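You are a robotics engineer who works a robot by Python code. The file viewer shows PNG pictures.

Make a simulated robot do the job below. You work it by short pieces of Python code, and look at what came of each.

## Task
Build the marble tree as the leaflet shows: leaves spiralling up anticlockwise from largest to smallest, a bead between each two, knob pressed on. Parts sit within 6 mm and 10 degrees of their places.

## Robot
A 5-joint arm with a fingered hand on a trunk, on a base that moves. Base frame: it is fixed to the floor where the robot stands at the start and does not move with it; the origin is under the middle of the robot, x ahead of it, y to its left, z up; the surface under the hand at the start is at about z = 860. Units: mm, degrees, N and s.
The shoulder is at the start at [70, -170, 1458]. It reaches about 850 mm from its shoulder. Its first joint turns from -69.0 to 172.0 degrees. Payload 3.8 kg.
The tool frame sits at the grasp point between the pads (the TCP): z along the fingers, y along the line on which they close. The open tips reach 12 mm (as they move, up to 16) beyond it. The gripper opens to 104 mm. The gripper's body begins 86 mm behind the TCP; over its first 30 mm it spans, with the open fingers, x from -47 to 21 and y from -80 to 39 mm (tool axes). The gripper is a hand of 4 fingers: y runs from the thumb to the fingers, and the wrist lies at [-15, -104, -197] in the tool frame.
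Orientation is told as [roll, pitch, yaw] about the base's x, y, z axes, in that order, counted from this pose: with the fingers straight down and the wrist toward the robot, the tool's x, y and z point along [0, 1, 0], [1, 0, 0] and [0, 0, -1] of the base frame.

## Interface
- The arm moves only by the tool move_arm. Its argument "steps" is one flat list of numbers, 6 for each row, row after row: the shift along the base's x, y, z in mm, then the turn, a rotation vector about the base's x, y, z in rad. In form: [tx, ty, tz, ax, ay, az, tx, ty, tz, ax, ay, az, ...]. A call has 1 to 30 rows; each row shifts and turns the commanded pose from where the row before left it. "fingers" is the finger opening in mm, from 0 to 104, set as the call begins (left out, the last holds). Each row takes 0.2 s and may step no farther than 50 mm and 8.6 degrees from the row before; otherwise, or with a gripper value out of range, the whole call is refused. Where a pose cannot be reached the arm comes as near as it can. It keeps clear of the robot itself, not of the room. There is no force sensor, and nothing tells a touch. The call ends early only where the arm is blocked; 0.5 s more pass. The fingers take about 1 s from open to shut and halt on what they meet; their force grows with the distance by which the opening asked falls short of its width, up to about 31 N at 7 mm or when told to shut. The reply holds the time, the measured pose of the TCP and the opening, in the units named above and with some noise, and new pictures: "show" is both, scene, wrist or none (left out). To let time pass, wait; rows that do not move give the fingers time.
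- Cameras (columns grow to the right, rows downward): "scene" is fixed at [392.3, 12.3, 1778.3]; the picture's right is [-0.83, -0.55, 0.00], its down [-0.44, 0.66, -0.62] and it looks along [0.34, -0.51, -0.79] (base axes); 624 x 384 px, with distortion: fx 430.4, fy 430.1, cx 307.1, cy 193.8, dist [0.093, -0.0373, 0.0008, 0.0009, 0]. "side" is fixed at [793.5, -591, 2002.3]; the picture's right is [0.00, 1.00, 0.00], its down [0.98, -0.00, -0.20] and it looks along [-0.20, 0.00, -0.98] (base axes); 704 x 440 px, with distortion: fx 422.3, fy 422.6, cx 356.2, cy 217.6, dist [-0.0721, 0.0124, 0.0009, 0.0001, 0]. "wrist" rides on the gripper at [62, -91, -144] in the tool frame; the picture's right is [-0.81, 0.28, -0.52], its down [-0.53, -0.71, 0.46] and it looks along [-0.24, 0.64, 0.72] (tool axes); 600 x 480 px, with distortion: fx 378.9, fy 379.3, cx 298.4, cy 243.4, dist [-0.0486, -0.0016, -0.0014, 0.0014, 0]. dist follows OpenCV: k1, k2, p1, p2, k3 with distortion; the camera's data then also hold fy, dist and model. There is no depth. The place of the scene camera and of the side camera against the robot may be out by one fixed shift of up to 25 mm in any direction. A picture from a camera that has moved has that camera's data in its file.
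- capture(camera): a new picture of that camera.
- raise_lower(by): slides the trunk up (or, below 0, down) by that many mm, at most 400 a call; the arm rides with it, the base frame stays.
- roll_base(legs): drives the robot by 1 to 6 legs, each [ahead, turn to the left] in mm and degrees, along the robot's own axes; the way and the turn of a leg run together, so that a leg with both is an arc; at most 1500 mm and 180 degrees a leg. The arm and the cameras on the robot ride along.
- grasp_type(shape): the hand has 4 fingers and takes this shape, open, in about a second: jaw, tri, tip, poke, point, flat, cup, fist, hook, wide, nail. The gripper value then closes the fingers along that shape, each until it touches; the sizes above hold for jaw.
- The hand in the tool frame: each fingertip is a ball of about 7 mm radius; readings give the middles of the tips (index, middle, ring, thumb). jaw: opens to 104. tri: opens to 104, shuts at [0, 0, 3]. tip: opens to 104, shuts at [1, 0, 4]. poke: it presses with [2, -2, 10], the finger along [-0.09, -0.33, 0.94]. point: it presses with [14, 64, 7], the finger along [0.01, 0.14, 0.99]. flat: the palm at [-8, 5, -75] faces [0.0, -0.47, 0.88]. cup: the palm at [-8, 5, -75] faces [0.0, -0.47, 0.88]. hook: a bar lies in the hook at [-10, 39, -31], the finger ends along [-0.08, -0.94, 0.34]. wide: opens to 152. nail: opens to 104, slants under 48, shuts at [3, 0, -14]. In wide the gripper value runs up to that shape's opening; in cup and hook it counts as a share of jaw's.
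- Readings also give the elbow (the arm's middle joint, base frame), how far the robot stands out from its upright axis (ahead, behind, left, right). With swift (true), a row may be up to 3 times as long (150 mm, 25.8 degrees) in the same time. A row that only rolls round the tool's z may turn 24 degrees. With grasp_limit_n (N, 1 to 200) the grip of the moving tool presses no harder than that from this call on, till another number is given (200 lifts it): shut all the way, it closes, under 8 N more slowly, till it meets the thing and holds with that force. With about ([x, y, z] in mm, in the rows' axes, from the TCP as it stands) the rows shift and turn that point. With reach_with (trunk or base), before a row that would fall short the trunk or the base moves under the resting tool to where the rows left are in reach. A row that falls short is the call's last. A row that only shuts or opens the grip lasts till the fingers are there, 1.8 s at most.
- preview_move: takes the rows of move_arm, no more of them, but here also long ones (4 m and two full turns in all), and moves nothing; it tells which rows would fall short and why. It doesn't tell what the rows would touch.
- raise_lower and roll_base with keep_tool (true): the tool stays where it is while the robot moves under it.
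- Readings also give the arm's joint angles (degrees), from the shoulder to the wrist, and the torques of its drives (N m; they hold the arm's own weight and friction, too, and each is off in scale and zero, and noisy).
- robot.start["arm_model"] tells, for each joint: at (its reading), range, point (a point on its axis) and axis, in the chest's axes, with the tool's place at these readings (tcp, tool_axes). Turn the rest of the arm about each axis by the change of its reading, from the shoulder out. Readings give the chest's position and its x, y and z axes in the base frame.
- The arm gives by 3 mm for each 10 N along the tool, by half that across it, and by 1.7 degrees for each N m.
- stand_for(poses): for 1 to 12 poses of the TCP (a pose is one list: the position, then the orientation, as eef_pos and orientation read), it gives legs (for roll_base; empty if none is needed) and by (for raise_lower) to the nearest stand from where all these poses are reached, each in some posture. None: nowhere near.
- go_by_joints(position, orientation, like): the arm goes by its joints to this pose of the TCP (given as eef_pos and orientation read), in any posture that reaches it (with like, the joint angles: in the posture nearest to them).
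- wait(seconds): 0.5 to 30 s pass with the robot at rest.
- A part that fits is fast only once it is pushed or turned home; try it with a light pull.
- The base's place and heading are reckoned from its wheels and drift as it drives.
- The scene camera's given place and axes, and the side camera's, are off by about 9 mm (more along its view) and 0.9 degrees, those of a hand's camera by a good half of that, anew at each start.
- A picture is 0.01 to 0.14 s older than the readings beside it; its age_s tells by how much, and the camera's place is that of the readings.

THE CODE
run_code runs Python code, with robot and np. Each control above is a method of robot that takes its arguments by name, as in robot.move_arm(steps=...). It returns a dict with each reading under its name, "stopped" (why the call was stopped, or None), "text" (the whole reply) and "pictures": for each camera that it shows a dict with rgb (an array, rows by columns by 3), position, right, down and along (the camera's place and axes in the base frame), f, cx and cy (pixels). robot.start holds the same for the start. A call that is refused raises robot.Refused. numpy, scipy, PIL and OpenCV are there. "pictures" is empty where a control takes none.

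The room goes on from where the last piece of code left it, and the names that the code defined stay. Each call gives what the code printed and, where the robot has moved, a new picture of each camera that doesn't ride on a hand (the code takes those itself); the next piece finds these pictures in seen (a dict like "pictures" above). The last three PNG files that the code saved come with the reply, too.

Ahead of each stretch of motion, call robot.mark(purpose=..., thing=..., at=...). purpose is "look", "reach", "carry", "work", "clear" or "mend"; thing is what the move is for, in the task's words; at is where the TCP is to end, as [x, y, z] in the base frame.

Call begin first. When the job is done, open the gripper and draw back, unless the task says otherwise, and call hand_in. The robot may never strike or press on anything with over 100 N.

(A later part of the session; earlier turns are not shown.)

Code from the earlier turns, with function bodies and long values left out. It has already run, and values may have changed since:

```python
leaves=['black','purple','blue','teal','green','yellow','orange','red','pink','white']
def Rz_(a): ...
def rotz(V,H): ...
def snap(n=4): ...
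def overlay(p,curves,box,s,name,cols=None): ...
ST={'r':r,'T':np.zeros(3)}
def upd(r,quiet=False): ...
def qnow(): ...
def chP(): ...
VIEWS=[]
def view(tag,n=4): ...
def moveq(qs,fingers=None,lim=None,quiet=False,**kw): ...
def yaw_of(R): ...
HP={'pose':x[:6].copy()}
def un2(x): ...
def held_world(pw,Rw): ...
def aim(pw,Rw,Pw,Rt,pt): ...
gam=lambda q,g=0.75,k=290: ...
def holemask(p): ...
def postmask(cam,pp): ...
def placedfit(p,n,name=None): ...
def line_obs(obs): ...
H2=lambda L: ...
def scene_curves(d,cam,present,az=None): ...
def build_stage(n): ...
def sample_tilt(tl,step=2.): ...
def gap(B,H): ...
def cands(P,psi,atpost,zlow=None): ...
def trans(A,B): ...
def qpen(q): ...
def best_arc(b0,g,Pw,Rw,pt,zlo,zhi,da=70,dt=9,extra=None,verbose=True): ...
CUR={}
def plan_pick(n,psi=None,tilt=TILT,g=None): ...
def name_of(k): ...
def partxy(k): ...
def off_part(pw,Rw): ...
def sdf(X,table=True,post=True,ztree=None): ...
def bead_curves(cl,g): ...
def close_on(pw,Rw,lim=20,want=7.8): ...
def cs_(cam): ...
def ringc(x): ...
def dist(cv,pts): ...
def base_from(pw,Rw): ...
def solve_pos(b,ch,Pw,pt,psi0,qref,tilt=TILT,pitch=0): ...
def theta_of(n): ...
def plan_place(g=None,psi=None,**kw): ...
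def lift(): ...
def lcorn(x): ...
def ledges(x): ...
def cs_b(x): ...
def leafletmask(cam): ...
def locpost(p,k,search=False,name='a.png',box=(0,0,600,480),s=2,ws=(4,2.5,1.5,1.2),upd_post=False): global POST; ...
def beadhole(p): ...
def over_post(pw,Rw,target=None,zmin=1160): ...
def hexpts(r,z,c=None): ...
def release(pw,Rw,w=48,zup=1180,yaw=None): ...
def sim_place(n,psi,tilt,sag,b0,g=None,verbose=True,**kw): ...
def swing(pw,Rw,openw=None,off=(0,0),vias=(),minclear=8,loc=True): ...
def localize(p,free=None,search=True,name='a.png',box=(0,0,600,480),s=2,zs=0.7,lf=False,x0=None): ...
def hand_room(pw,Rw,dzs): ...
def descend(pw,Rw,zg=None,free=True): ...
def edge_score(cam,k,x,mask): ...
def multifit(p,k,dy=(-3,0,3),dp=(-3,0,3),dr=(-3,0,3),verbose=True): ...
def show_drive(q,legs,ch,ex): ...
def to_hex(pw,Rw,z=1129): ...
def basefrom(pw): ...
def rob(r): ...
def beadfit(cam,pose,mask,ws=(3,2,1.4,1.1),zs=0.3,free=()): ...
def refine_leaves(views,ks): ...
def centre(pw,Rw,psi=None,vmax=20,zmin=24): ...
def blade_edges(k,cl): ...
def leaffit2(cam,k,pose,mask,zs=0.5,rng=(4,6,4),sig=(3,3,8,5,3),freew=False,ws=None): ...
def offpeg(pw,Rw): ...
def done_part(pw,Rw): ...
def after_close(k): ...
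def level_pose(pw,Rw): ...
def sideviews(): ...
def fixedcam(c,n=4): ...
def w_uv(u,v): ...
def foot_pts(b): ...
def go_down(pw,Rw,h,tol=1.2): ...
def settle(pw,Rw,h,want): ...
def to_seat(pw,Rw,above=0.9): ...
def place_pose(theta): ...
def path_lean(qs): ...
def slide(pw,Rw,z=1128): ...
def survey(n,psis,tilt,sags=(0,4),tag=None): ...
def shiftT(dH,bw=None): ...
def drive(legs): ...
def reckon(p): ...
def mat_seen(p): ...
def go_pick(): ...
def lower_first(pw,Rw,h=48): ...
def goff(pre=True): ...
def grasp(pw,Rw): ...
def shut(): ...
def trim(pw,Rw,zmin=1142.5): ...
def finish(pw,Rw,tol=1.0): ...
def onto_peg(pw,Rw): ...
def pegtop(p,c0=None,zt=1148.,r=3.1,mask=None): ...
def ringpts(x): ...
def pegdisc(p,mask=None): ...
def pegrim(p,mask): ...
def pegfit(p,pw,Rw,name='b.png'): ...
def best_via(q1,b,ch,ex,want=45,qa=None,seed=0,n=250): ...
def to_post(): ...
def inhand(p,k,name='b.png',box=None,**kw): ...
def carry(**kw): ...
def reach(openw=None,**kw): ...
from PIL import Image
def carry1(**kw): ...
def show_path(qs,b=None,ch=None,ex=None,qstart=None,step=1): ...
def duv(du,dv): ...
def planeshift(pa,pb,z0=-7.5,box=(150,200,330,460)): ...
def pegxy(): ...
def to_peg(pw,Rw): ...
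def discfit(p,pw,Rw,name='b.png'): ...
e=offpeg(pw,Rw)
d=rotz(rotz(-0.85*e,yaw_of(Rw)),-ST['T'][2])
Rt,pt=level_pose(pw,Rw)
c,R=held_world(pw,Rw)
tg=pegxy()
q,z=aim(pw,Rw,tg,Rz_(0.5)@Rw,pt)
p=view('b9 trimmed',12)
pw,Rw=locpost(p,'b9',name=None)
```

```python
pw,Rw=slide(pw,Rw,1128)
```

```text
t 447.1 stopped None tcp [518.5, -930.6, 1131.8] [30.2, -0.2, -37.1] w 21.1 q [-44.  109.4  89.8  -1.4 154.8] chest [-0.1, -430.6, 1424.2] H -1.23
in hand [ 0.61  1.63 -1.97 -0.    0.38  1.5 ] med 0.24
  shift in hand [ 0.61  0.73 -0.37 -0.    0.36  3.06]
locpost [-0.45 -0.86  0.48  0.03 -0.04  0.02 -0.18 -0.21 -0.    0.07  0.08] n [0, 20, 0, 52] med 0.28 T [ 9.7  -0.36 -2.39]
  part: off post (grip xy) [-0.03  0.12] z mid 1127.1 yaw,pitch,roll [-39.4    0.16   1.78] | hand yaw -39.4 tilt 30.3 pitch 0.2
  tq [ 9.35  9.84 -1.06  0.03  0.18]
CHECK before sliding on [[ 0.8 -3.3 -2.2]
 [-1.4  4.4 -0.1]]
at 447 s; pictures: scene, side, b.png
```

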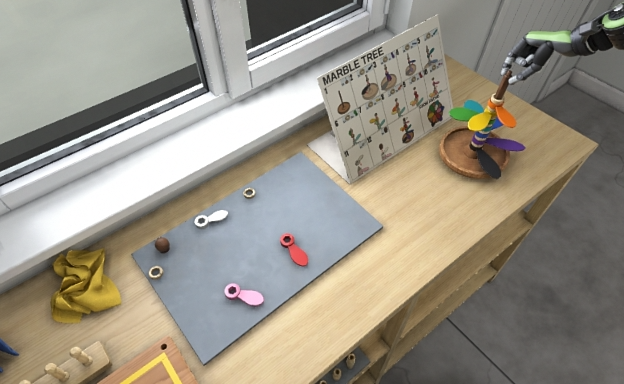

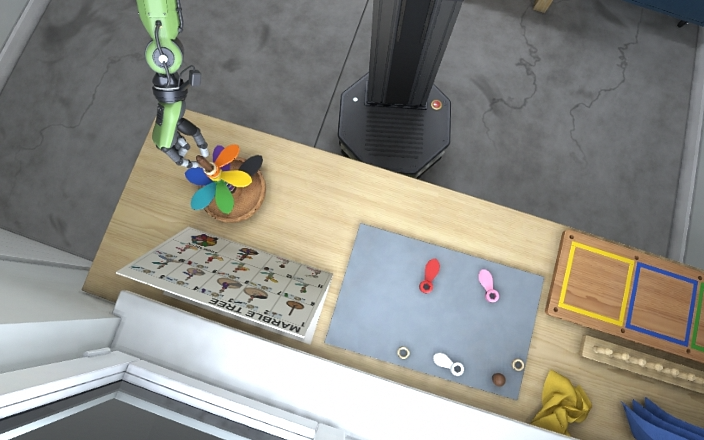

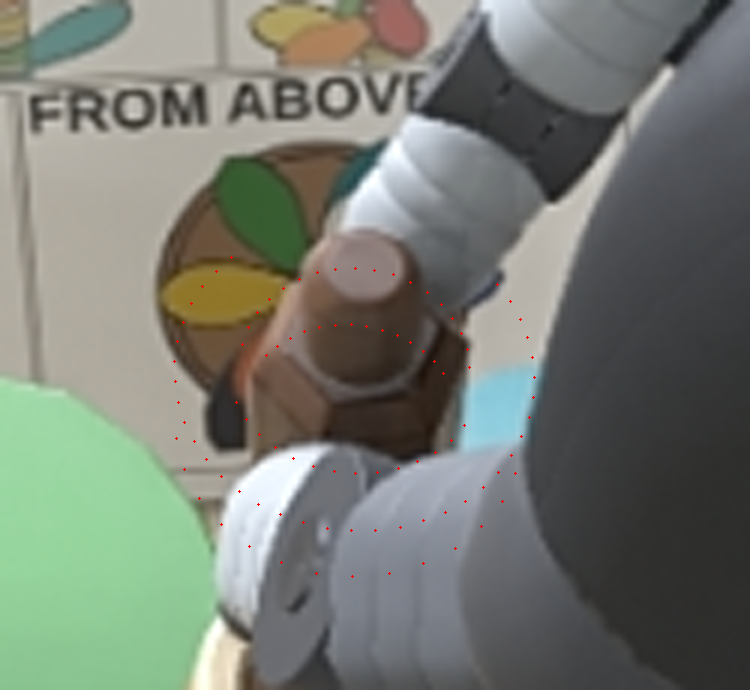

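```python
pw,Rw=done_part(pw,Rw)
p2,_=snap(10)
Image.fromarray(np.clip(p2['rgb'],0,255).astype(np.uint8)).crop((230,350,350,480)).resize((840,910),Image.BICUBIC).save('b.png')
```

```text
t 448.5 stopped None tcp [518.4, -930.5, 1131.5] [30.2, -0.2, -37.1] w 47.4 q [-44.  109.3  89.9  -1.4 154.8] chest [-0.1, -430.8, 1424.2] H -1.23
tips [0.3, 31.2, 4.3] [-0.8, -32.1, 2.7] tq [9.28, 10.49, 0.96, -1.36, 0.22, -0.1, 0.2]
t 449.8 stopped None tcp [519.3, -929.7, 1182.8] [30.2, -0.1, -37.1] w 47.3 q [-44.1 109.5  89.8  -1.4 154.9] chest [-1.1, -430.7, 1473.8] H -1.23
locpost [ 0.15 -0.22  0.56 -0.02  0.04  0.05 -0.73 -0.1  -0.   -0.05 -0.15] n [5, 15, 0, 60] med 0.31 T [ 9.74 -0.91 -2.34]
pinch [ 492.26 -949.33 1179.57]
red    pick  uvH [ 128. -402.   63.] ch 1372.0 q [  3.  45.  66. -82. 146.] psi -81.0 tag -70.0 rel [ 346. -666. -494.] arc [18. 66.  1.]
red    place uvH [ 144. -390.   -7.] ch 1380.0 q [-44. 110.  93.  -5. 156.] psi -43.0 tag -70.0 rel [ 531. -472. -300.] arc [ 20. -70.  -3.]
b8     pick  uvH [ 193. -347.   53.] ch 1331.0 q [ 18.  48.  48. -60. 120.] psi -70.0 tag 0.0 rel [ 435. -725. -452.] arc [69. 60.  2.]
b8     place uvH [ 118. -415.   -4.] ch 1390.0 q [-44. 110.  90.  -3. 156.] psi -40.0 tag 0.0 rel [ 533. -483. -296.] arc [-106.  -56.   -1.]
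pink   pick  uvH [ 124. -406.   83.] ch 1384.0 q [ 18.  48.  30. -70. 148.] psi -79.0 tag -105.0 rel [ 272. -752. -505.] arc [12. 87. -0.]
pink   place uvH [ 100. -450.    3.] ch 1390.0 q [-42. 105.  78.  21. 140.] psi -18.0 tag -105.0 rel [ 506. -512. -285.] arc [-54. -80.  -1.]
at 450 s; pictures: scene, side, a.png, b.png
```

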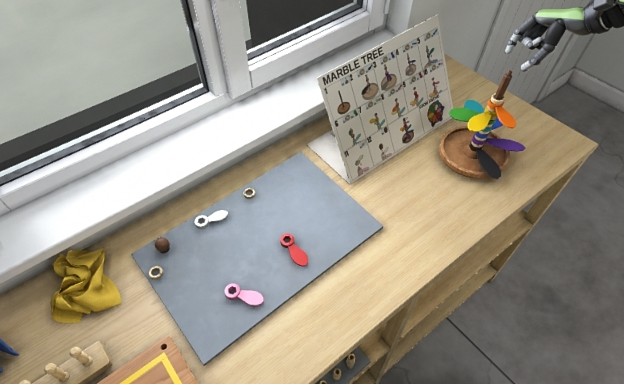

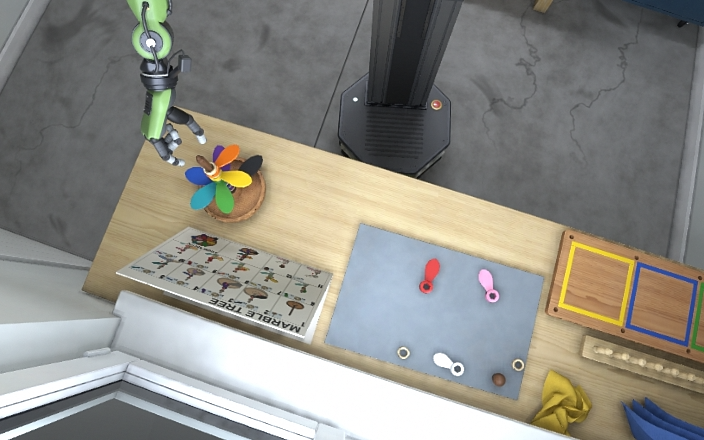

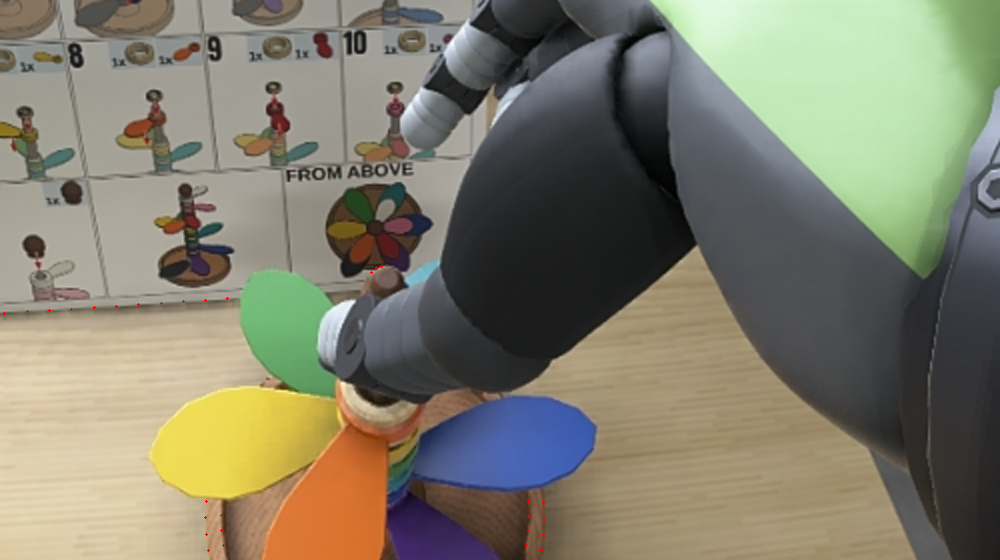

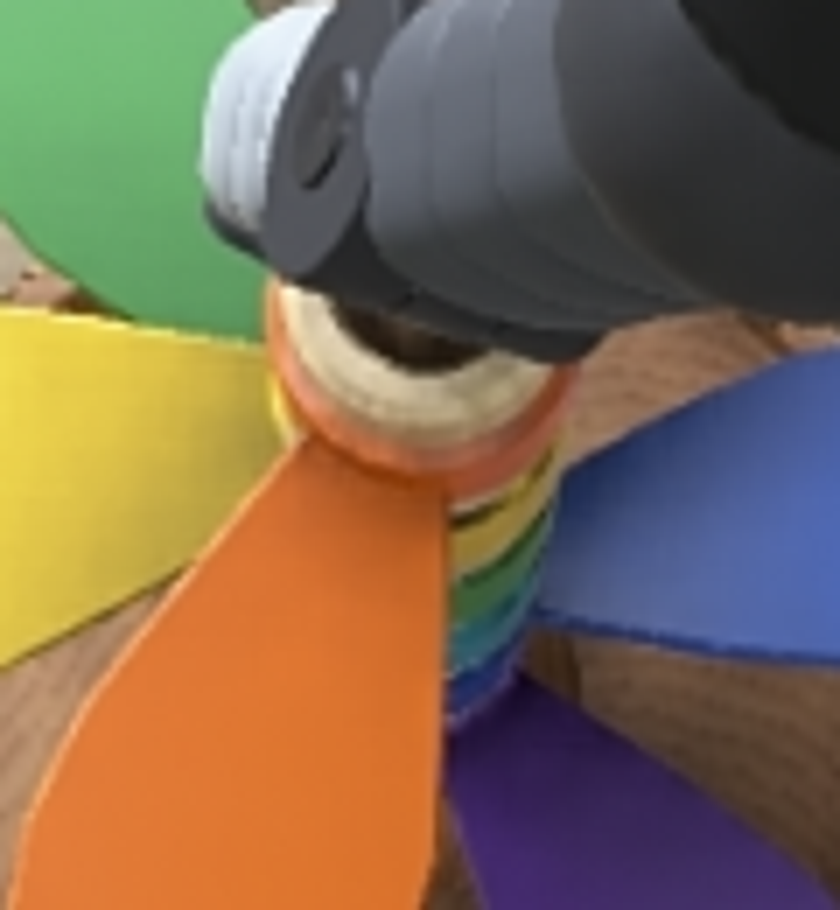

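```python
g=survey(14,(-93,-87,-81,-75),34,tag=-70); print(g)
print([ (v['tag'], np.round(v['r']['fingertips'][0],1).tolist()) for v in VIEWS if 'gripped' in v['tag']])
```

```text
arc 26 66.2 (resid 1) cost 3.7 q [  5.  46.  70. -95. 155.] z -453 [-480 -422] dq 5.2 gap 99
red psi -93 tag -70.0 drive clear 30 swing clear 125 fingers 101.9 hover z 1021
     psi -93 tilt 34 sag 0 -> place yaw -56.2 tilt 33.0 pitch -0.3 arc 73 -75.3 (resid -2) cost 4.7 q [-45. 110. 100. -15. 163.] z -303 [-319 -287] dq 4.2 gap 89
     psi -93 tilt 34 sag 4 -> place yaw -56.2 tilt 29.2 pitch -1.5 arc 90 -77.5 (resid -2) cost 7.4 q [-48. 116.  99. -15. 166.] z -311 [-325 -296] dq 3.9 gap 80
arc 18 66.2 (resid 1) cost 3.2 q [  3.  47.  71. -90. 152.] z -458 [-482 -430] dq 4.7 gap 104
red psi -87 tag -70.0 drive clear 30 swing clear 120 fingers 101.7 hover z 1016
     psi -87 tilt 34 sag 0 -> place yaw -50.2 tilt 33.1 pitch -0.4 arc 20 -69.7 (resid -1) cost 3.1 q [-44. 109.  96. -11. 161.] z -302 [-318 -285] dq 4.1 gap 103
     psi -87 tilt 34 sag 4 -> place yaw -50.3 tilt 29.4 pitch -2.0 arc 99 -77.5 (resid -1) cost 4.1 q [-46. 115.  97.  -8. 160.] z -301 [-317 -285] dq 3.8 gap 81
arc 18 66.2 (resid 1) cost 2.9 q [ -1.  47.  72. -84. 150.] z -471 [-492 -448] dq 4.2 gap 104
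red psi -81 tag -70.0 drive clear 30 swing clear 106 fingers 102.1 hover z 1003
     psi -81 tilt 34 sag 0 -> place yaw -44.2 tilt 33.1 pitch -0.5 arc 20 -69.7 (resid -1) cost 2.6 q [-43. 108.  92.  -3. 156.] z -293 [-311 -275] dq 4.0 gap 103
     psi -81 tilt 34 sag 4 -> place yaw -44.3 tilt 29.6 pitch -2.4 arc 29 -70.8 (resid -1) cost 2.6 q [-46. 113.  92.  -3. 160.] z -301 [-317 -285] dq 3.7 gap 103
arc 18 66.2 (resid 1) cost 2.5 q [ -4.  48.  73. -79. 149.] z -482 [-501 -462] dq 3.7 gap 104
red psi -75 tag -70.0 drive clear 30 swing clear 95 fingers 102.9 hover z 992
     psi -75 tilt 34 sag 0 -> place yaw -38.2 tilt 33.2 pitch -0.6 arc 20 -69.7 (resid -1) cost 2.6 q [-41. 108.  89.   5. 152.] z -282 [-301 -261] dq 3.9 gap 103
     psi -75 tilt 34 sag 4 -> place yaw -38.3 tilt 29.9 pitch -2.9 arc 20 -69.7 (resid -1) cost 2.4 q [-45. 112.  88.   5. 155.] z -293 [-310 -274] dq 3.6 gap 103
[   5.03 -422.01   62.61 1372.5     3.     45.     65.5   -82.11  145.93  -81.2   -70.      3.19  346.09 -665.58 -493.64]
[('b1 gripped', [1.4, 11.6, 2.2]), ('b1 gripped', [0.1, 17.5, 4.0]), ('purple gripped', [1.7, 19.9, 4.5]), ('b5 gripped', [-0.2, 20.2, 4.5]), ('blue gripped', [1.6, 20.8, 4.3]), ('b6 gripped', [-0.7, 19.5, 3.9]), ('teal gripped', [2.5, 19.4, 3.9]), ('b4 gripped', [-0.2, 18.7, 4.6]), ('green gripped', [-0.6, 22.0, 4.2]), ('green gripped2', [0.9, 19.5, 3.5]), ('b3 gripped', [-0.6, 16.3, 4.6]), ('yellow gripped', [2.4, 20.3, 3.6]), ('b2 gripped', [0.3, 18.9, 4.0]), ('orange gripped', [-1.2, 21.8, 3.8]), ('b9 gripped', [-0.3, 18.7, 4.6])]
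at 450 s; pictures: none, as the robot has not moved
```

```python
plan_pick(14,-84,34,g); o=CUR['arc']; show_drive(qnow(),[o[1:3]],chP()[2],None)
pw,Rw=reach()
```

```text
arc 18 66.2 (resid 1) cost 3.0 q [  1.  47.  72. -87. 151.] z -465 [-488 -439] dq 4.4 gap 104
red psi -84 tag -70.0 drive clear 30 swing clear 113 fingers 101.8 hover z 1009
[(30, 18), (53, 7), (98, 18), (124, 18), (156, 17), (151, 17), (160, 9), (185, 10), (226, 10), (283, 18), (283, 18), (283, 18), (283, 18)] gap [147. 143. 141. 142. 146. 153. 141. 128. 117. 110. 105. 104. 106.]
t 453.2 stopped None tcp [676.4, -138.0, 1183.1] [30.3, 0.0, 30.0] w 47.4 q [-43.9 109.3  89.8  -1.2 154.8] chest [12.4, -422.2, 1472.2] H 65.75
loc [ 1.49  5.09 -0.1   0.01  0.01  0.04  0.    0.    0.  ] n 60 med 0.16 T [19.5   3.52 -3.43] pinch [ 684.93 -172.76 1178.83] yaw 26.7 tilt 30.4 pitch 0.1
seen 63 base [   6.58 -418.66   62.32] planned [   5.59 -423.     62.61]
lower by -87 clear 22 end above mat 48 dq [ 44. -62. -18. -86.  -3.]
t 454.8 stopped None tcp [676.8, -137.8, 1096.1] [30.3, -0.1, 30.1] w 47.4 q [-44.1 109.4  89.7  -1.3 154.9] chest [12.8, -422.0, 1387.2] H 65.71
loc [-0.73  0.27  0.14  0.03  0.01 -0.3   0.    0.    0.  ] n 66 med 0.21 T [19.7   7.24 -3.73] pinch [ 685.18 -172.72 1092.57] yaw 26.2 tilt 30.3 pitch 0.1
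  pinch off part (grip xy) [ 46.91 253.59] above mat 222.2
plain: clear 47 len 516 lean 23 | via [array([-33.,  70.,  98., -46., 147.])] clear 28 len 314 lean 8
to [  0.59  46.98  71.44 -86.25 150.94] hover z 920 clear 24
t 458.6 stopped None tcp [758.3, -380.2, 924.1] [34.1, 0.1, -80.2] w 47.4 q [  0.3  46.9  71.8 -86.3 151.3] chest [13.2, -422.0, 1387.3] H 65.71
loc [ 0.69 -1.89 -0.7   0.13 -0.05  0.47  0.    0.    0.  ] n 88 med 0.15 T [16.86 -0.73 -3.26] pinch [ 755.39 -423.44  919.32] yaw -83.5 tilt 34.2 pitch -0.2
  pinch off part (grip xy) [ 2.52 -0.11] above mat 49.0
at 459 s; pictures: scene, side, a.png, b.png
```

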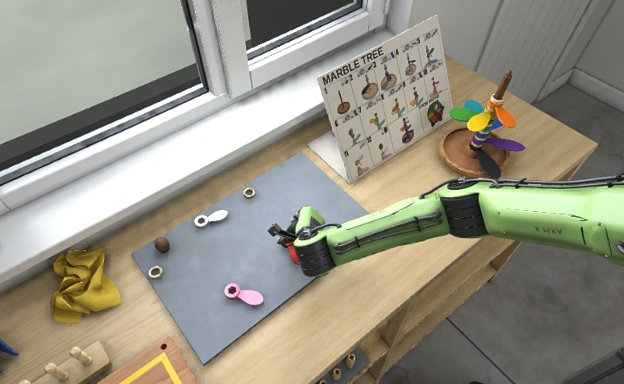

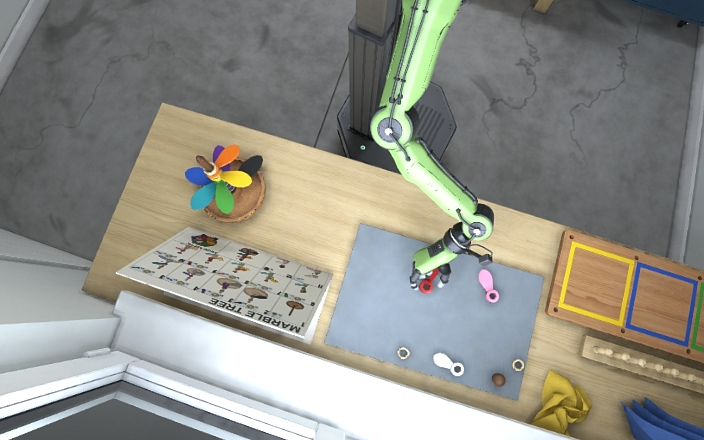

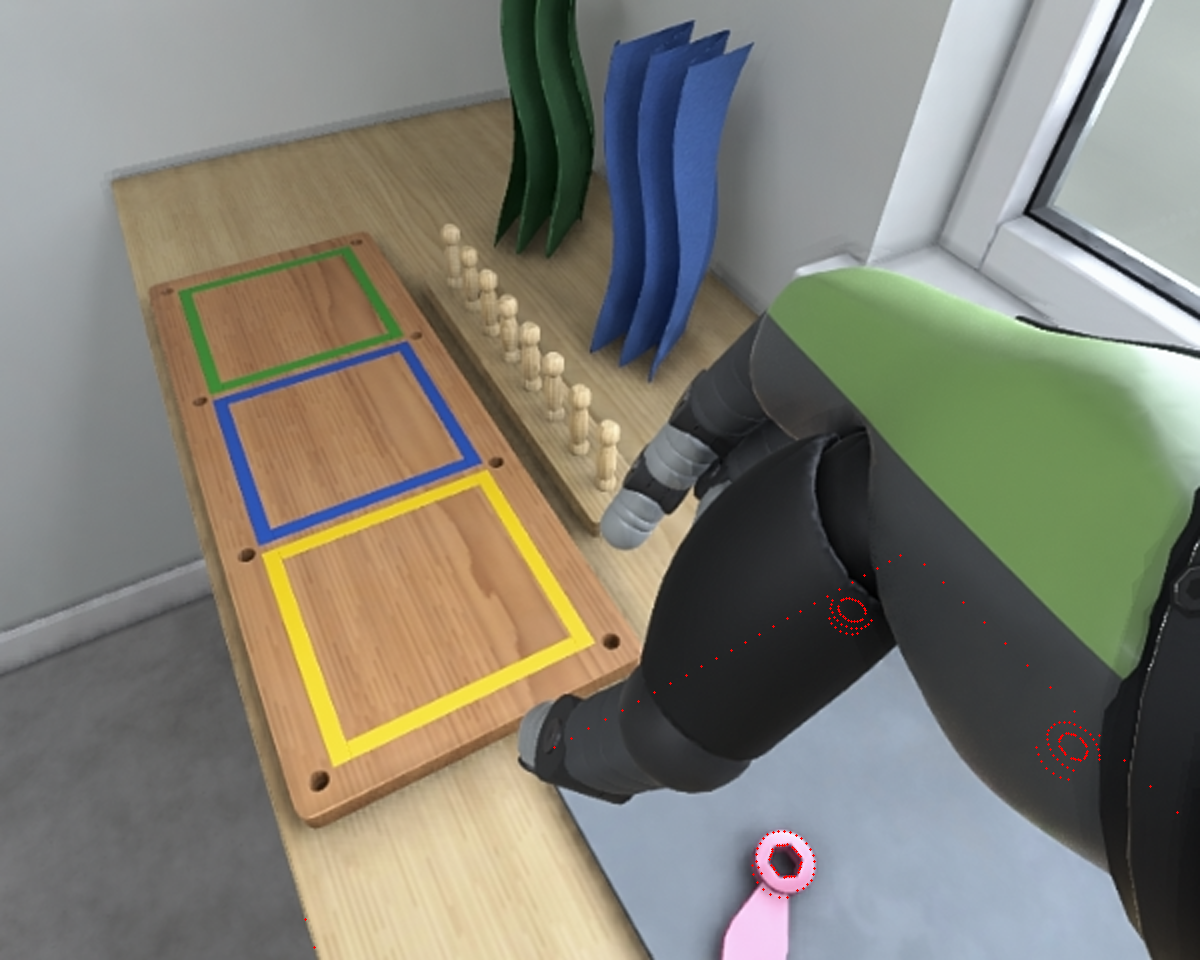

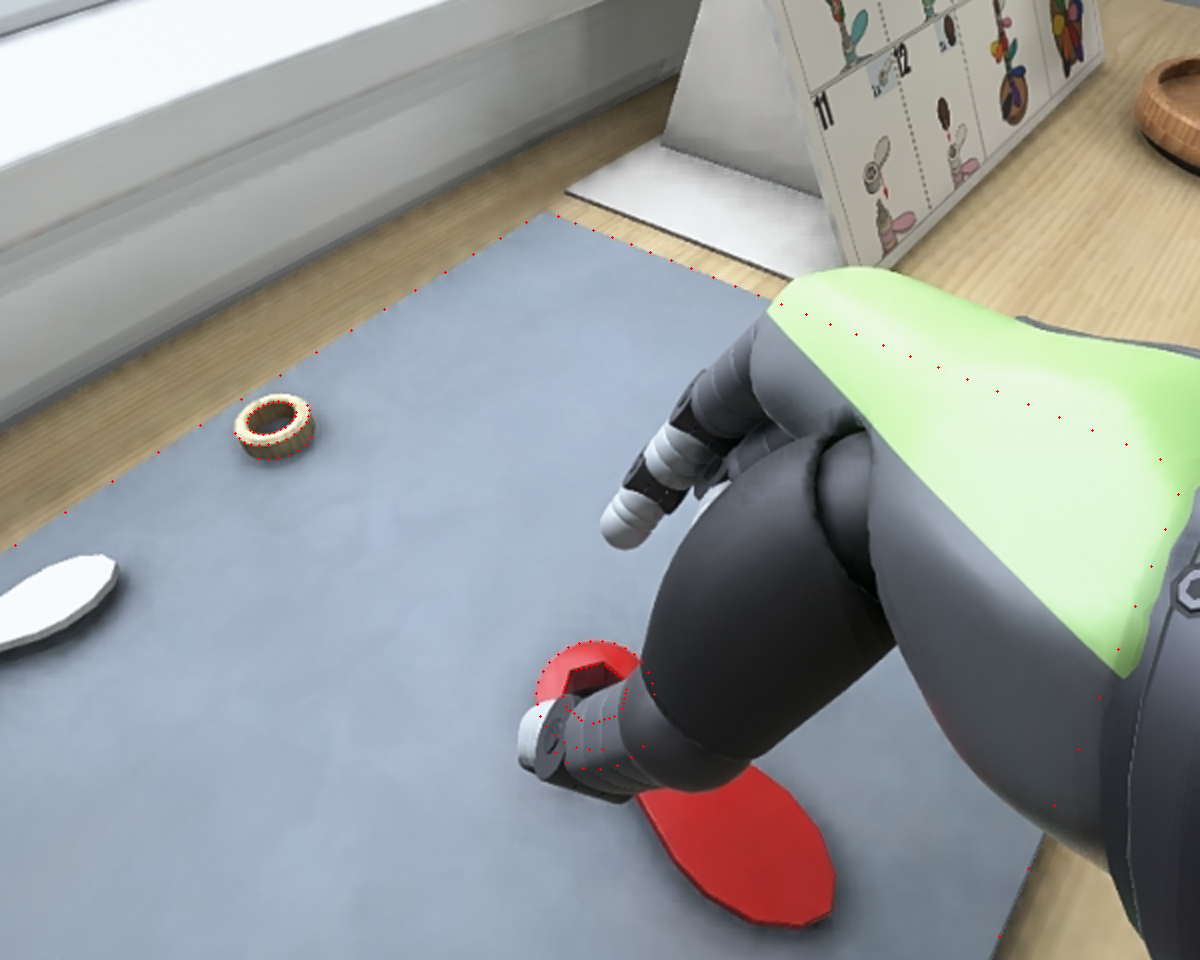

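```python
pw,Rw=go_down(pw,Rw,7.5,tol=0.8); ok=grasp(pw,Rw); print(ok)
```

```text
centre [  0.73  47.05  72.11 -87.1  150.76] 923.245354748734
t 459.2 stopped None tcp [759.9, -378.9, 927.6] [34.1, 0.0, -80.2] w 47.4 q [  0.6  47.1  72.1 -86.8 150.9] chest [13.2, -421.9, 1387.3] H 65.71
loc [-0.51 -0.41 -0.58  0.1   0.04 -0.01  0.    0.    0.  ] n 84 med 0.14 T [16.41 -1.05 -3.26] pinch [ 756.23 -421.58  923.07] yaw -83.4 tilt 34.1 pitch -0.1
  pinch off part (grip xy) [0.77 0.94] above mat 52.7
t 460.3 stopped None tcp [760.0, -378.9, 881.5] [33.9, -0.3, -80.1] w 47.4 q [  0.8  47.2  72.  -87.  150.6] chest [14.3, -420.9, 1343.6] H 65.71
dtq [ 0.48 -1.09 -0.63  0.19 -0.03]
loc [ 0.3  -0.65 -0.51  0.06 -0.07  0.06 -0.14 -0.13 -0.46] n 125 med 0.19 T [16.23 -2.53 -3.2 ] pinch [ 756.68 -422.19  878.65] yaw -83.3 tilt 34.0 pitch 0.2
  pinch off part (grip xy) [1.32 1.47] above mat 8.3
  pinch off part (grip xy) [1.32 1.47] above mat 8.3
t 461.8 stopped None tcp [759.9, -379.0, 881.0] [33.9, -0.3, -80.1] w 25.8 q [  0.8  47.2  72.  -87.  150.6] chest [14.5, -421.0, 1343.7] H 65.71
tips [0.3, 19.9, 4.5] [-0.6, -22.5, 3.0] tq [6.06, 13.37, 1.05, 4.19, 0.23, -0.01, 0.19]
loc [ 0.1   0.5  -0.51  0.1   0.03 -0.14  0.    0.    0.  ] n 76 med 0.11 T [17.38 -0.19 -3.34] pinch [ 756.77 -421.77  878.28] yaw -83.5 tilt 33.9 pitch 0.1
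expected [  -0.8    -1.64   -0.41 -117.11   -1.87    2.18]
in hand [  -1.66   -2.71   -0.08 -119.39   -1.83    0.75] med 0.17
arc 18 -69.4 (resid -2) cost 2.6 q [-43. 109.  93.  -4. 156.] z -291 [-308 -273] dq 4.0 gap 102
place yaw -43.9 tilt 32.0 pitch 0.2 chest 1475 swing clear 104 lean 23 drive clear 14
clear at seat 13.0 chest low 1370
True
at 462 s; pictures: scene, side, a.png, b.png
```

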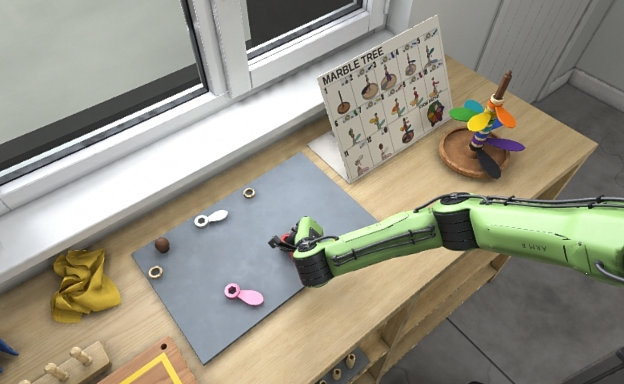

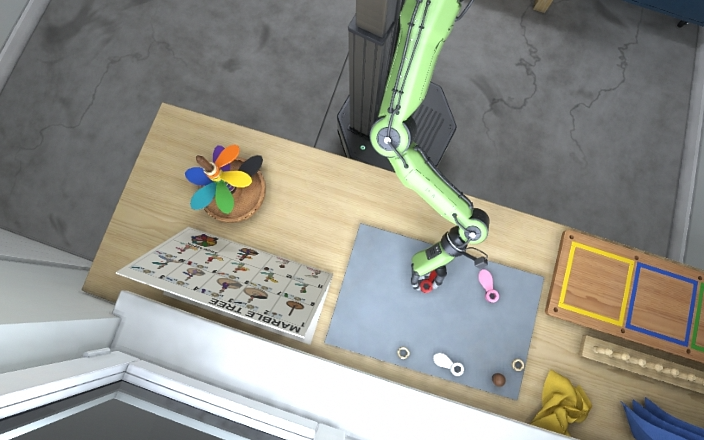

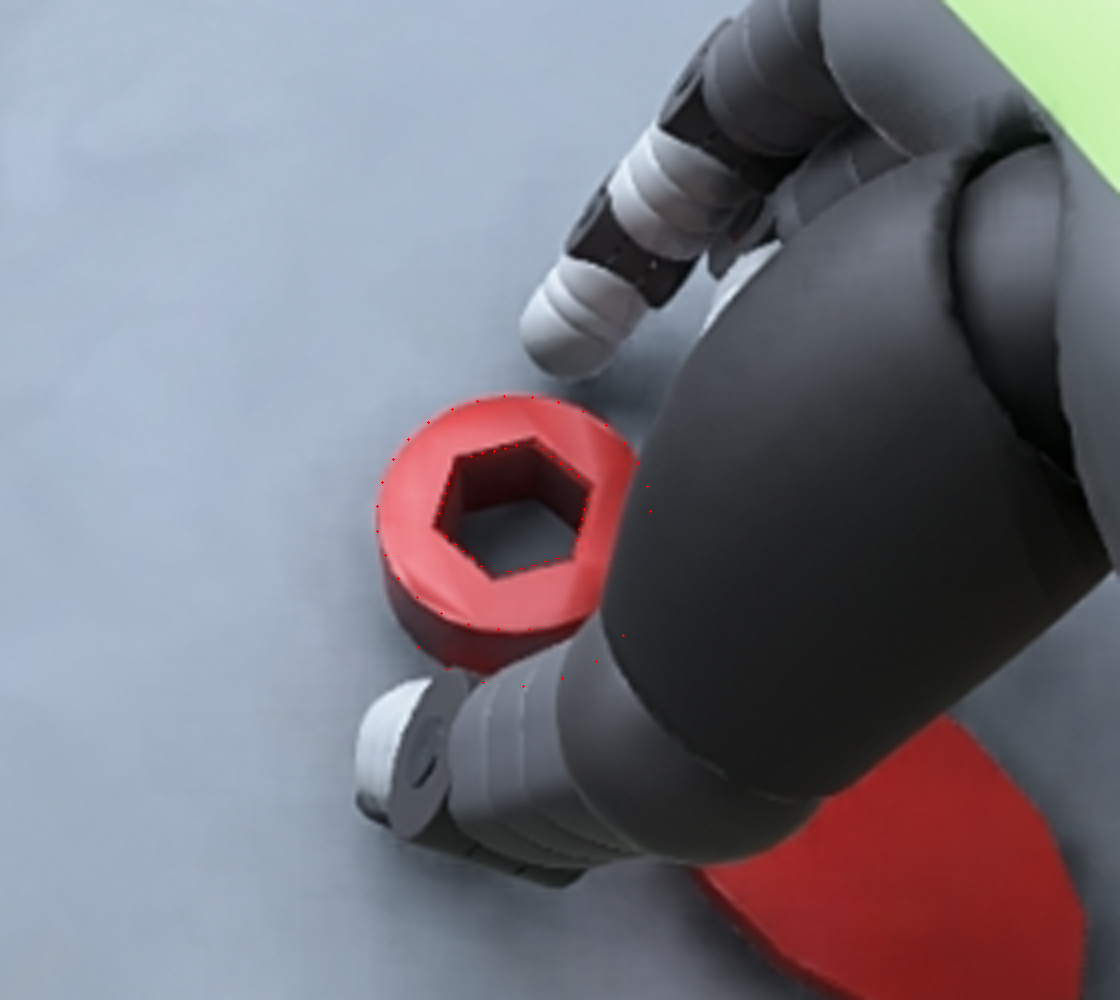

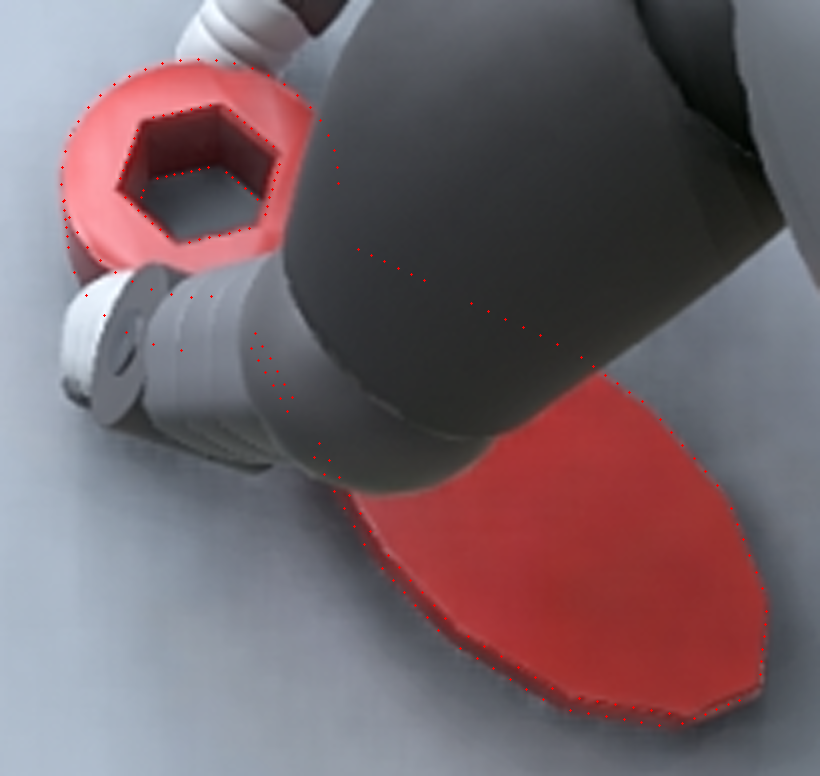

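```python
pw,Rw=carry()
if pw is not None:
    pw,Rw=onto_peg(pw,Rw); print('off peg',offpeg(pw,Rw),theta_of(14)%360)
```

```text
arc 18 -69.4 (resid -2) cost 2.6 q [-43. 109.  93.  -4. 156.] z -291 [-308 -273] dq 4.0 gap 102
place yaw -43.9 tilt 32.0 pitch 0.2 chest 1475 swing clear 104 lean 23 drive clear 14
clear at seat 13.0 chest low 1370
t 463.9 stopped None tcp [760.0, -379.1, 1012.2] [33.9, -0.2, -80.2] w 25.8 q [  0.7  47.2  72.2 -87.1 150.6] chest [13.1, -421.6, 1473.6] H 65.71
[-0.4, 19.5, 4.4] [0.6, -22.7, 2.8]
in hand [  -1.89   -2.81    0.29 -119.47   -1.91    0.35] med 0.15
arc 19 -69.4 (resid -2) cost 2.6 q [-43. 109.  93.  -5. 156.] z -290 [-307 -272] dq 4.0 gap 103
place yaw -43.8 tilt 31.8 pitch 0.6 chest 1474 swing clear 104 lean 23 drive clear 14
clear at seat 13.0 chest low 1369
arrive z 1184
plain: clear 117 len 522 lean 23 | via [array([-36.,  73.,  95., -38., 144.])] clear 93 len 325 lean 6
t 467.8 stopped None tcp [665.3, -129.0, 1185.3] [32.2, -0.7, 28.9] w 25.9 q [-42.5 108.8  93.   -4.6 155.8] chest [12.8, -421.5, 1472.4] H 65.71
t 471.4 stopped None tcp [529.8, -922.3, 1186.4] [31.8, -0.6, -40.8] w 25.8 q [-42.8 109.2  93.1  -4.8 156. ] chest [28.8, -412.4, 1473.1] H -4.0
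in hand [  -1.27   -2.96    0.6  -118.43   -1.61    0.35] med 0.15
locpost [-2.64 -1.56  0.49 -0.06  0.02 -0.18 -0.44 -0.4   0.   -0.02 -0.14] n [9, 7, 0, 58] med 0.24 T [ 9.66  0.05 -2.34]
  part: off post (grip xy) [1.3  8.97] z mid 1183.7 yaw,pitch,roll [-161.55    0.23    0.11] | hand yaw -43.1 tilt 31.7 pitch 0.7
base [  21.6  -413.19   -6.34] planned [  22.1  -413.34   -7.04]
aim [-43.49 107.96  93.22  -6.28 155.94] 1173.7341123676047
t 472.1 stopped None tcp [521.1, -929.0, 1176.9] [31.8, -0.5, -42.6] w 25.8 q [-43.4 107.8  93.3  -6.4 155.8] chest [29.7, -413.0, 1472.8] H -3.95
in hand [  -1.32   -2.93    0.73 -118.37   -1.51    0.47] med 0.15
locpost [-0.21 -0.33  0.29 -0.02 -0.   -0.06 -0.14 -0.17 -0.    0.17 -0.1 ] n [3, 12, 0, 54] med 0.25 T [10.6  0.4 -2.4]
  part: off post (grip xy) [-0.52 -1.04] z mid 1174.2 yaw,pitch,roll [-163.3     0.29    0.18] | hand yaw -44.9 tilt 31.7 pitch 0.6
t 473.1 stopped None tcp [521.6, -927.7, 1152.1] [31.8, -0.6, -42.4] w 25.8 q [-43.3 107.7  93.3  -6.4 155.7] chest [27.9, -411.6, 1448.0] H -3.96
in hand [  -1.36   -2.93    0.83 -118.34   -1.39    0.35] med 0.12
locpost [ 0.1  -1.79  0.45  0.02 -0.03  0.02  0.02 -0.12  0.    0.02 -0.13] n [0, 15, 0, 51] med 0.19 T [10.27 -1.49 -2.38]
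  part: off post (grip xy) [-0.52 -0.88] z mid 1149.7 yaw,pitch,roll [-163.16    0.47    0.06] | hand yaw -44.8 tilt 31.8 pitch 0.6
  part off peg: disc [0.35 0.38] 20 rim [-0.99 -1.89] 21 post [-0.52 -0.88]
off peg [-0.52 -0.88] 196.70000000000005
at 473 s; pictures: scene, side, a.png, b.png
```

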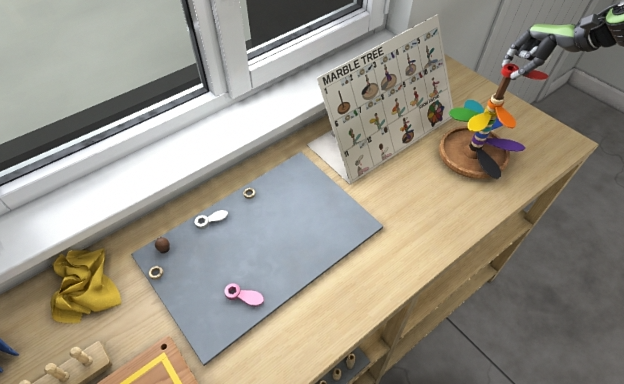

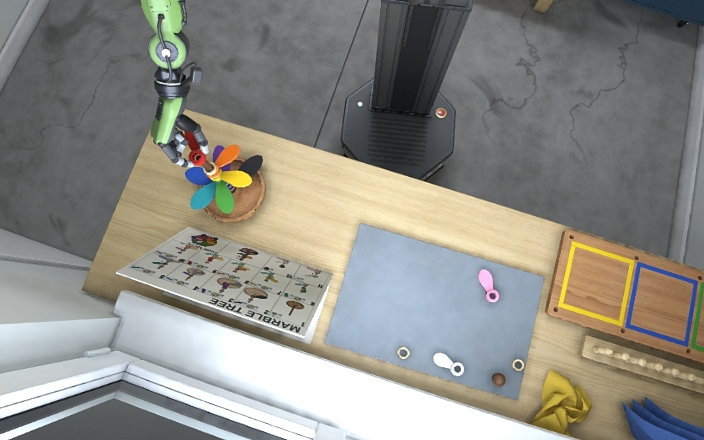

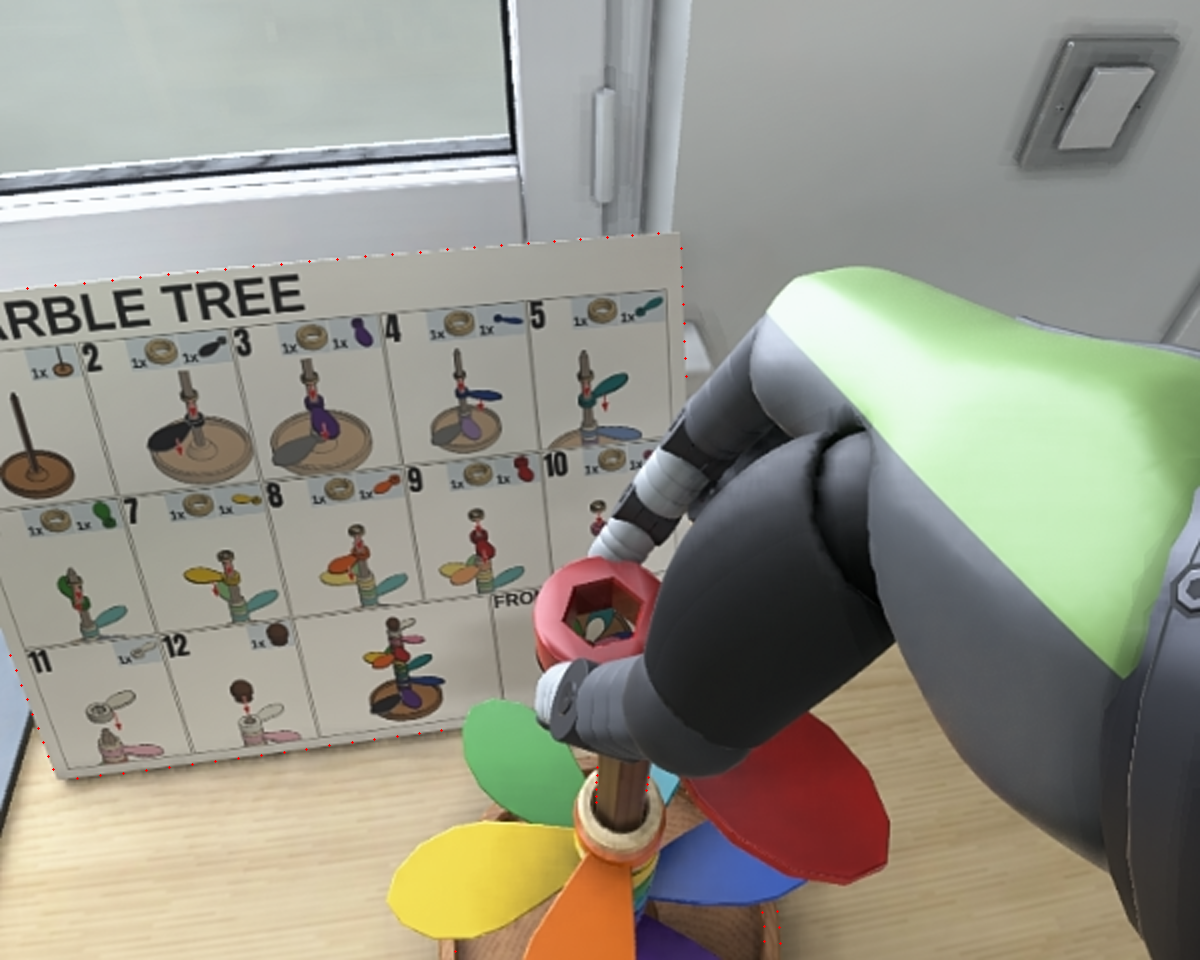

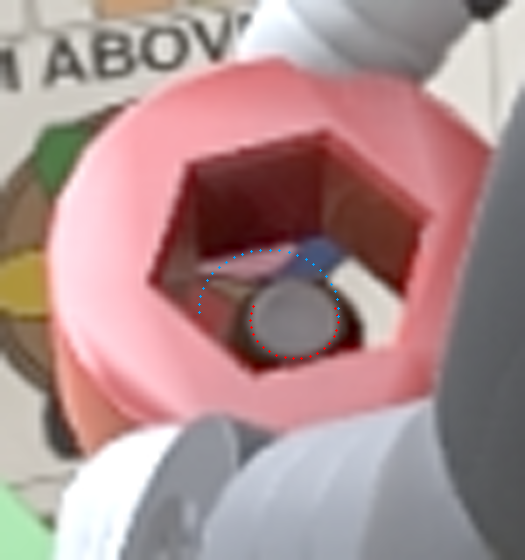

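```python
discfit(VIEWS[-1],pw,Rw,None); pw,Rw=slide(pw,Rw,1130)
```

```text
off disc [0.35 0.38] 20
t 474.1 stopped None tcp [522.8, -928.6, 1129.4] [31.9, -0.5, -42.5] w 25.8 q [-43.3 107.7  93.3  -6.4 155.7] chest [28.1, -412.3, 1427.6] H -3.96
in hand [  -1.76   -3.      0.77 -117.99   -1.11   -0.15] med 0.09
  shift in hand [-0.4  -0.06 -0.06  0.34  0.28 -0.51]
locpost [-0.3   0.56  0.7   0.01 -0.04  0.03 -0.13 -0.27 -0.   -0.06 -0.12] n [0, 14, 0, 52] med 0.21 T [ 9.64 -0.89 -2.35]
  part: off post (grip xy) [-0.89 -1.02] z mid 1128.3 yaw,pitch,roll [-162.82    0.78   -0.45] | hand yaw -44.8 tilt 31.8 pitch 0.6
  tq [ 9.84 10.2  -1.55 -0.22  0.18]
t 475.2 stopped None tcp [520.8, -927.9, 1085.6] [31.6, -0.5, -42.5] w 24.7 q [-43.4 107.7  93.3  -6.4 155.7] chest [28.6, -412.4, 1382.0] H -3.96
in hand [  -1.66   -2.71    0.44 -119.47   -1.59    0.49] med 0.15
  shift in hand [ 0.1   0.29 -0.33 -1.48 -0.48  0.65] due mid 1080.5
locpost [ 0.35  0.01 -0.12 -0.04  0.03 -0.1  -0.24 -0.15 -0.    0.12 -0.06] n [3, 15, 0, 50] med 0.21 T [11.92  0.12 -2.45]
  part: off post (grip xy) [-0.87 -0.62] z mid 1081.8 yaw,pitch,roll [-164.42    0.05    0.2 ] | hand yaw -45.0 tilt 31.6 pitch 0.6
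  tq [ 9.63 10.24 -0.98 -0.25  0.21]
at 475 s; pictures: scene, side, b.png, a.png
```

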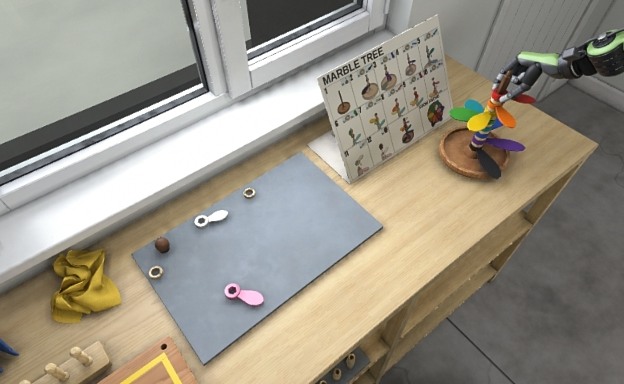

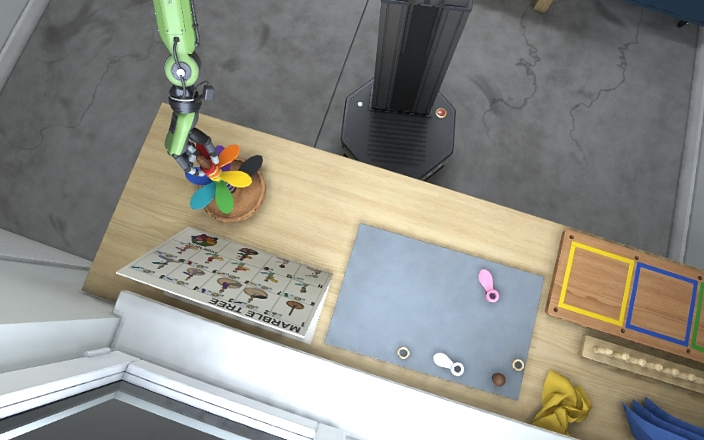

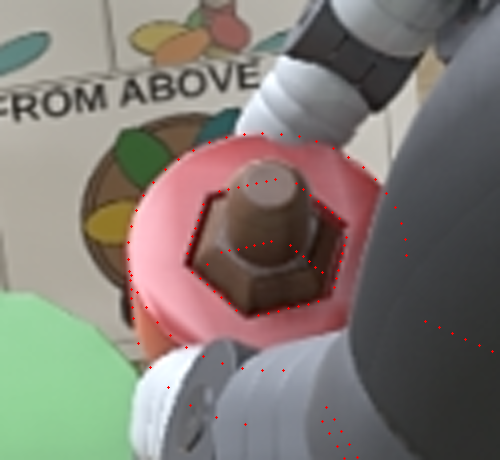

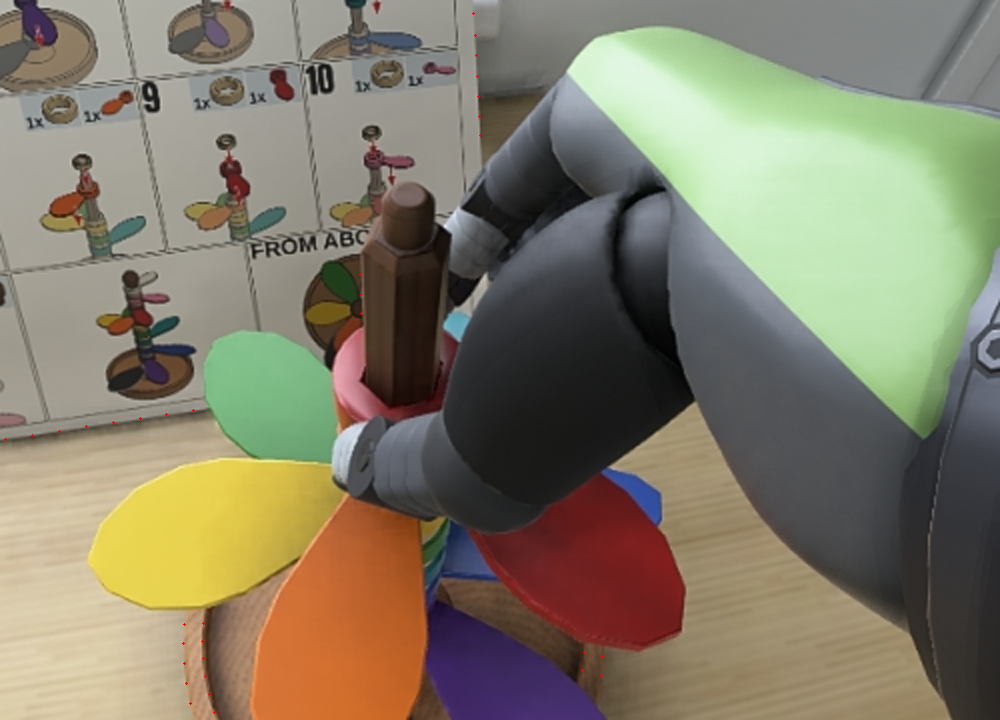

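```python
pw,Rw=done_part(pw,Rw)
```

```text
t 476.7 stopped None tcp [521.2, -927.8, 1085.8] [31.6, -0.5, -42.6] w 48.3 q [-43.5 107.8  93.3  -6.5 155.8] chest [28.6, -412.7, 1382.0] H -3.96
tips [0.0, 30.9, 3.9] [-0.4, -32.5, 2.9] tq [8.99, 10.02, 1.01, -1.04, 0.22, -0.09, 0.22]
in hand [  -2.11   -3.25    0.08 -118.02    2.39   -0.39] med 0.16
  part: off post (grip xy) [-1.32 -1.15] z mid 1081.4 yaw,pitch,roll [-162.98    4.04   -0.65] | hand yaw -45.0 tilt 31.6 pitch 0.6
t 478.4 stopped None tcp [522.4, -928.7, 1182.5] [31.7, -0.6, -42.6] w 48.0 q [-43.4 107.7  93.4  -6.5 155.7] chest [29.2, -413.0, 1480.3] H -3.96
locpost [-1.61  0.47  0.29  0.01 -0.02  0.08 -0.06 -0.19  0.   -0.   -0.06] n [0, 3, 0, 55] med 0.22 T [ 9.    0.08 -2.37]
pinch [ 493.77 -947.11 1179.7 ]
placed red z mid 1078.4 (due 1079.0) yaw 555.9 (due 556.7) pitch -0.4 roll 0.0 med 0.06
b8     pick  uvH [ 193. -347.   53.] ch 1331.0 q [ 18.  48.  48. -60. 120.] psi -70.0 tag 0.0 rel [ 435. -725. -452.] arc [71. 59. -1.]
b8     place uvH [ 118. -415.   -4.] ch 1390.0 q [-44. 110.  90.  -3. 156.] psi -40.0 tag 0.0 rel [ 533. -483. -296.] arc [-106.  -56.   -1.]
pink   pick  uvH [ 124. -406.   83.] ch 1384.0 q [ 18.  48.  30. -70. 148.] psi -79.0 tag -105.0 rel [ 272. -752. -505.] arc [12. 87. -0.]
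pink   place uvH [ 100. -450.    3.] ch 1390.0 q [-42. 105.  78.  21. 140.] psi -18.0 tag -105.0 rel [ 506. -512. -285.] arc [-54. -80.  -1.]
b7     pick  uvH [ 195. -285.   84.] ch 1248.0 q [-50.  80.  38.  18. 161.] psi 0.0 tag 0.0 rel [ 236. -833. -369.] arc [208.  81.  -1.]
b7     place uvH [ 176. -313.   -9.] ch 1399.0 q [-42. 105.  76.  24. 140.] psi -30.0 tag 0.0 rel [ 505. -524. -280.] arc [-39. -93.  -1.]
at 478 s; pictures: scene, side, a.png
```

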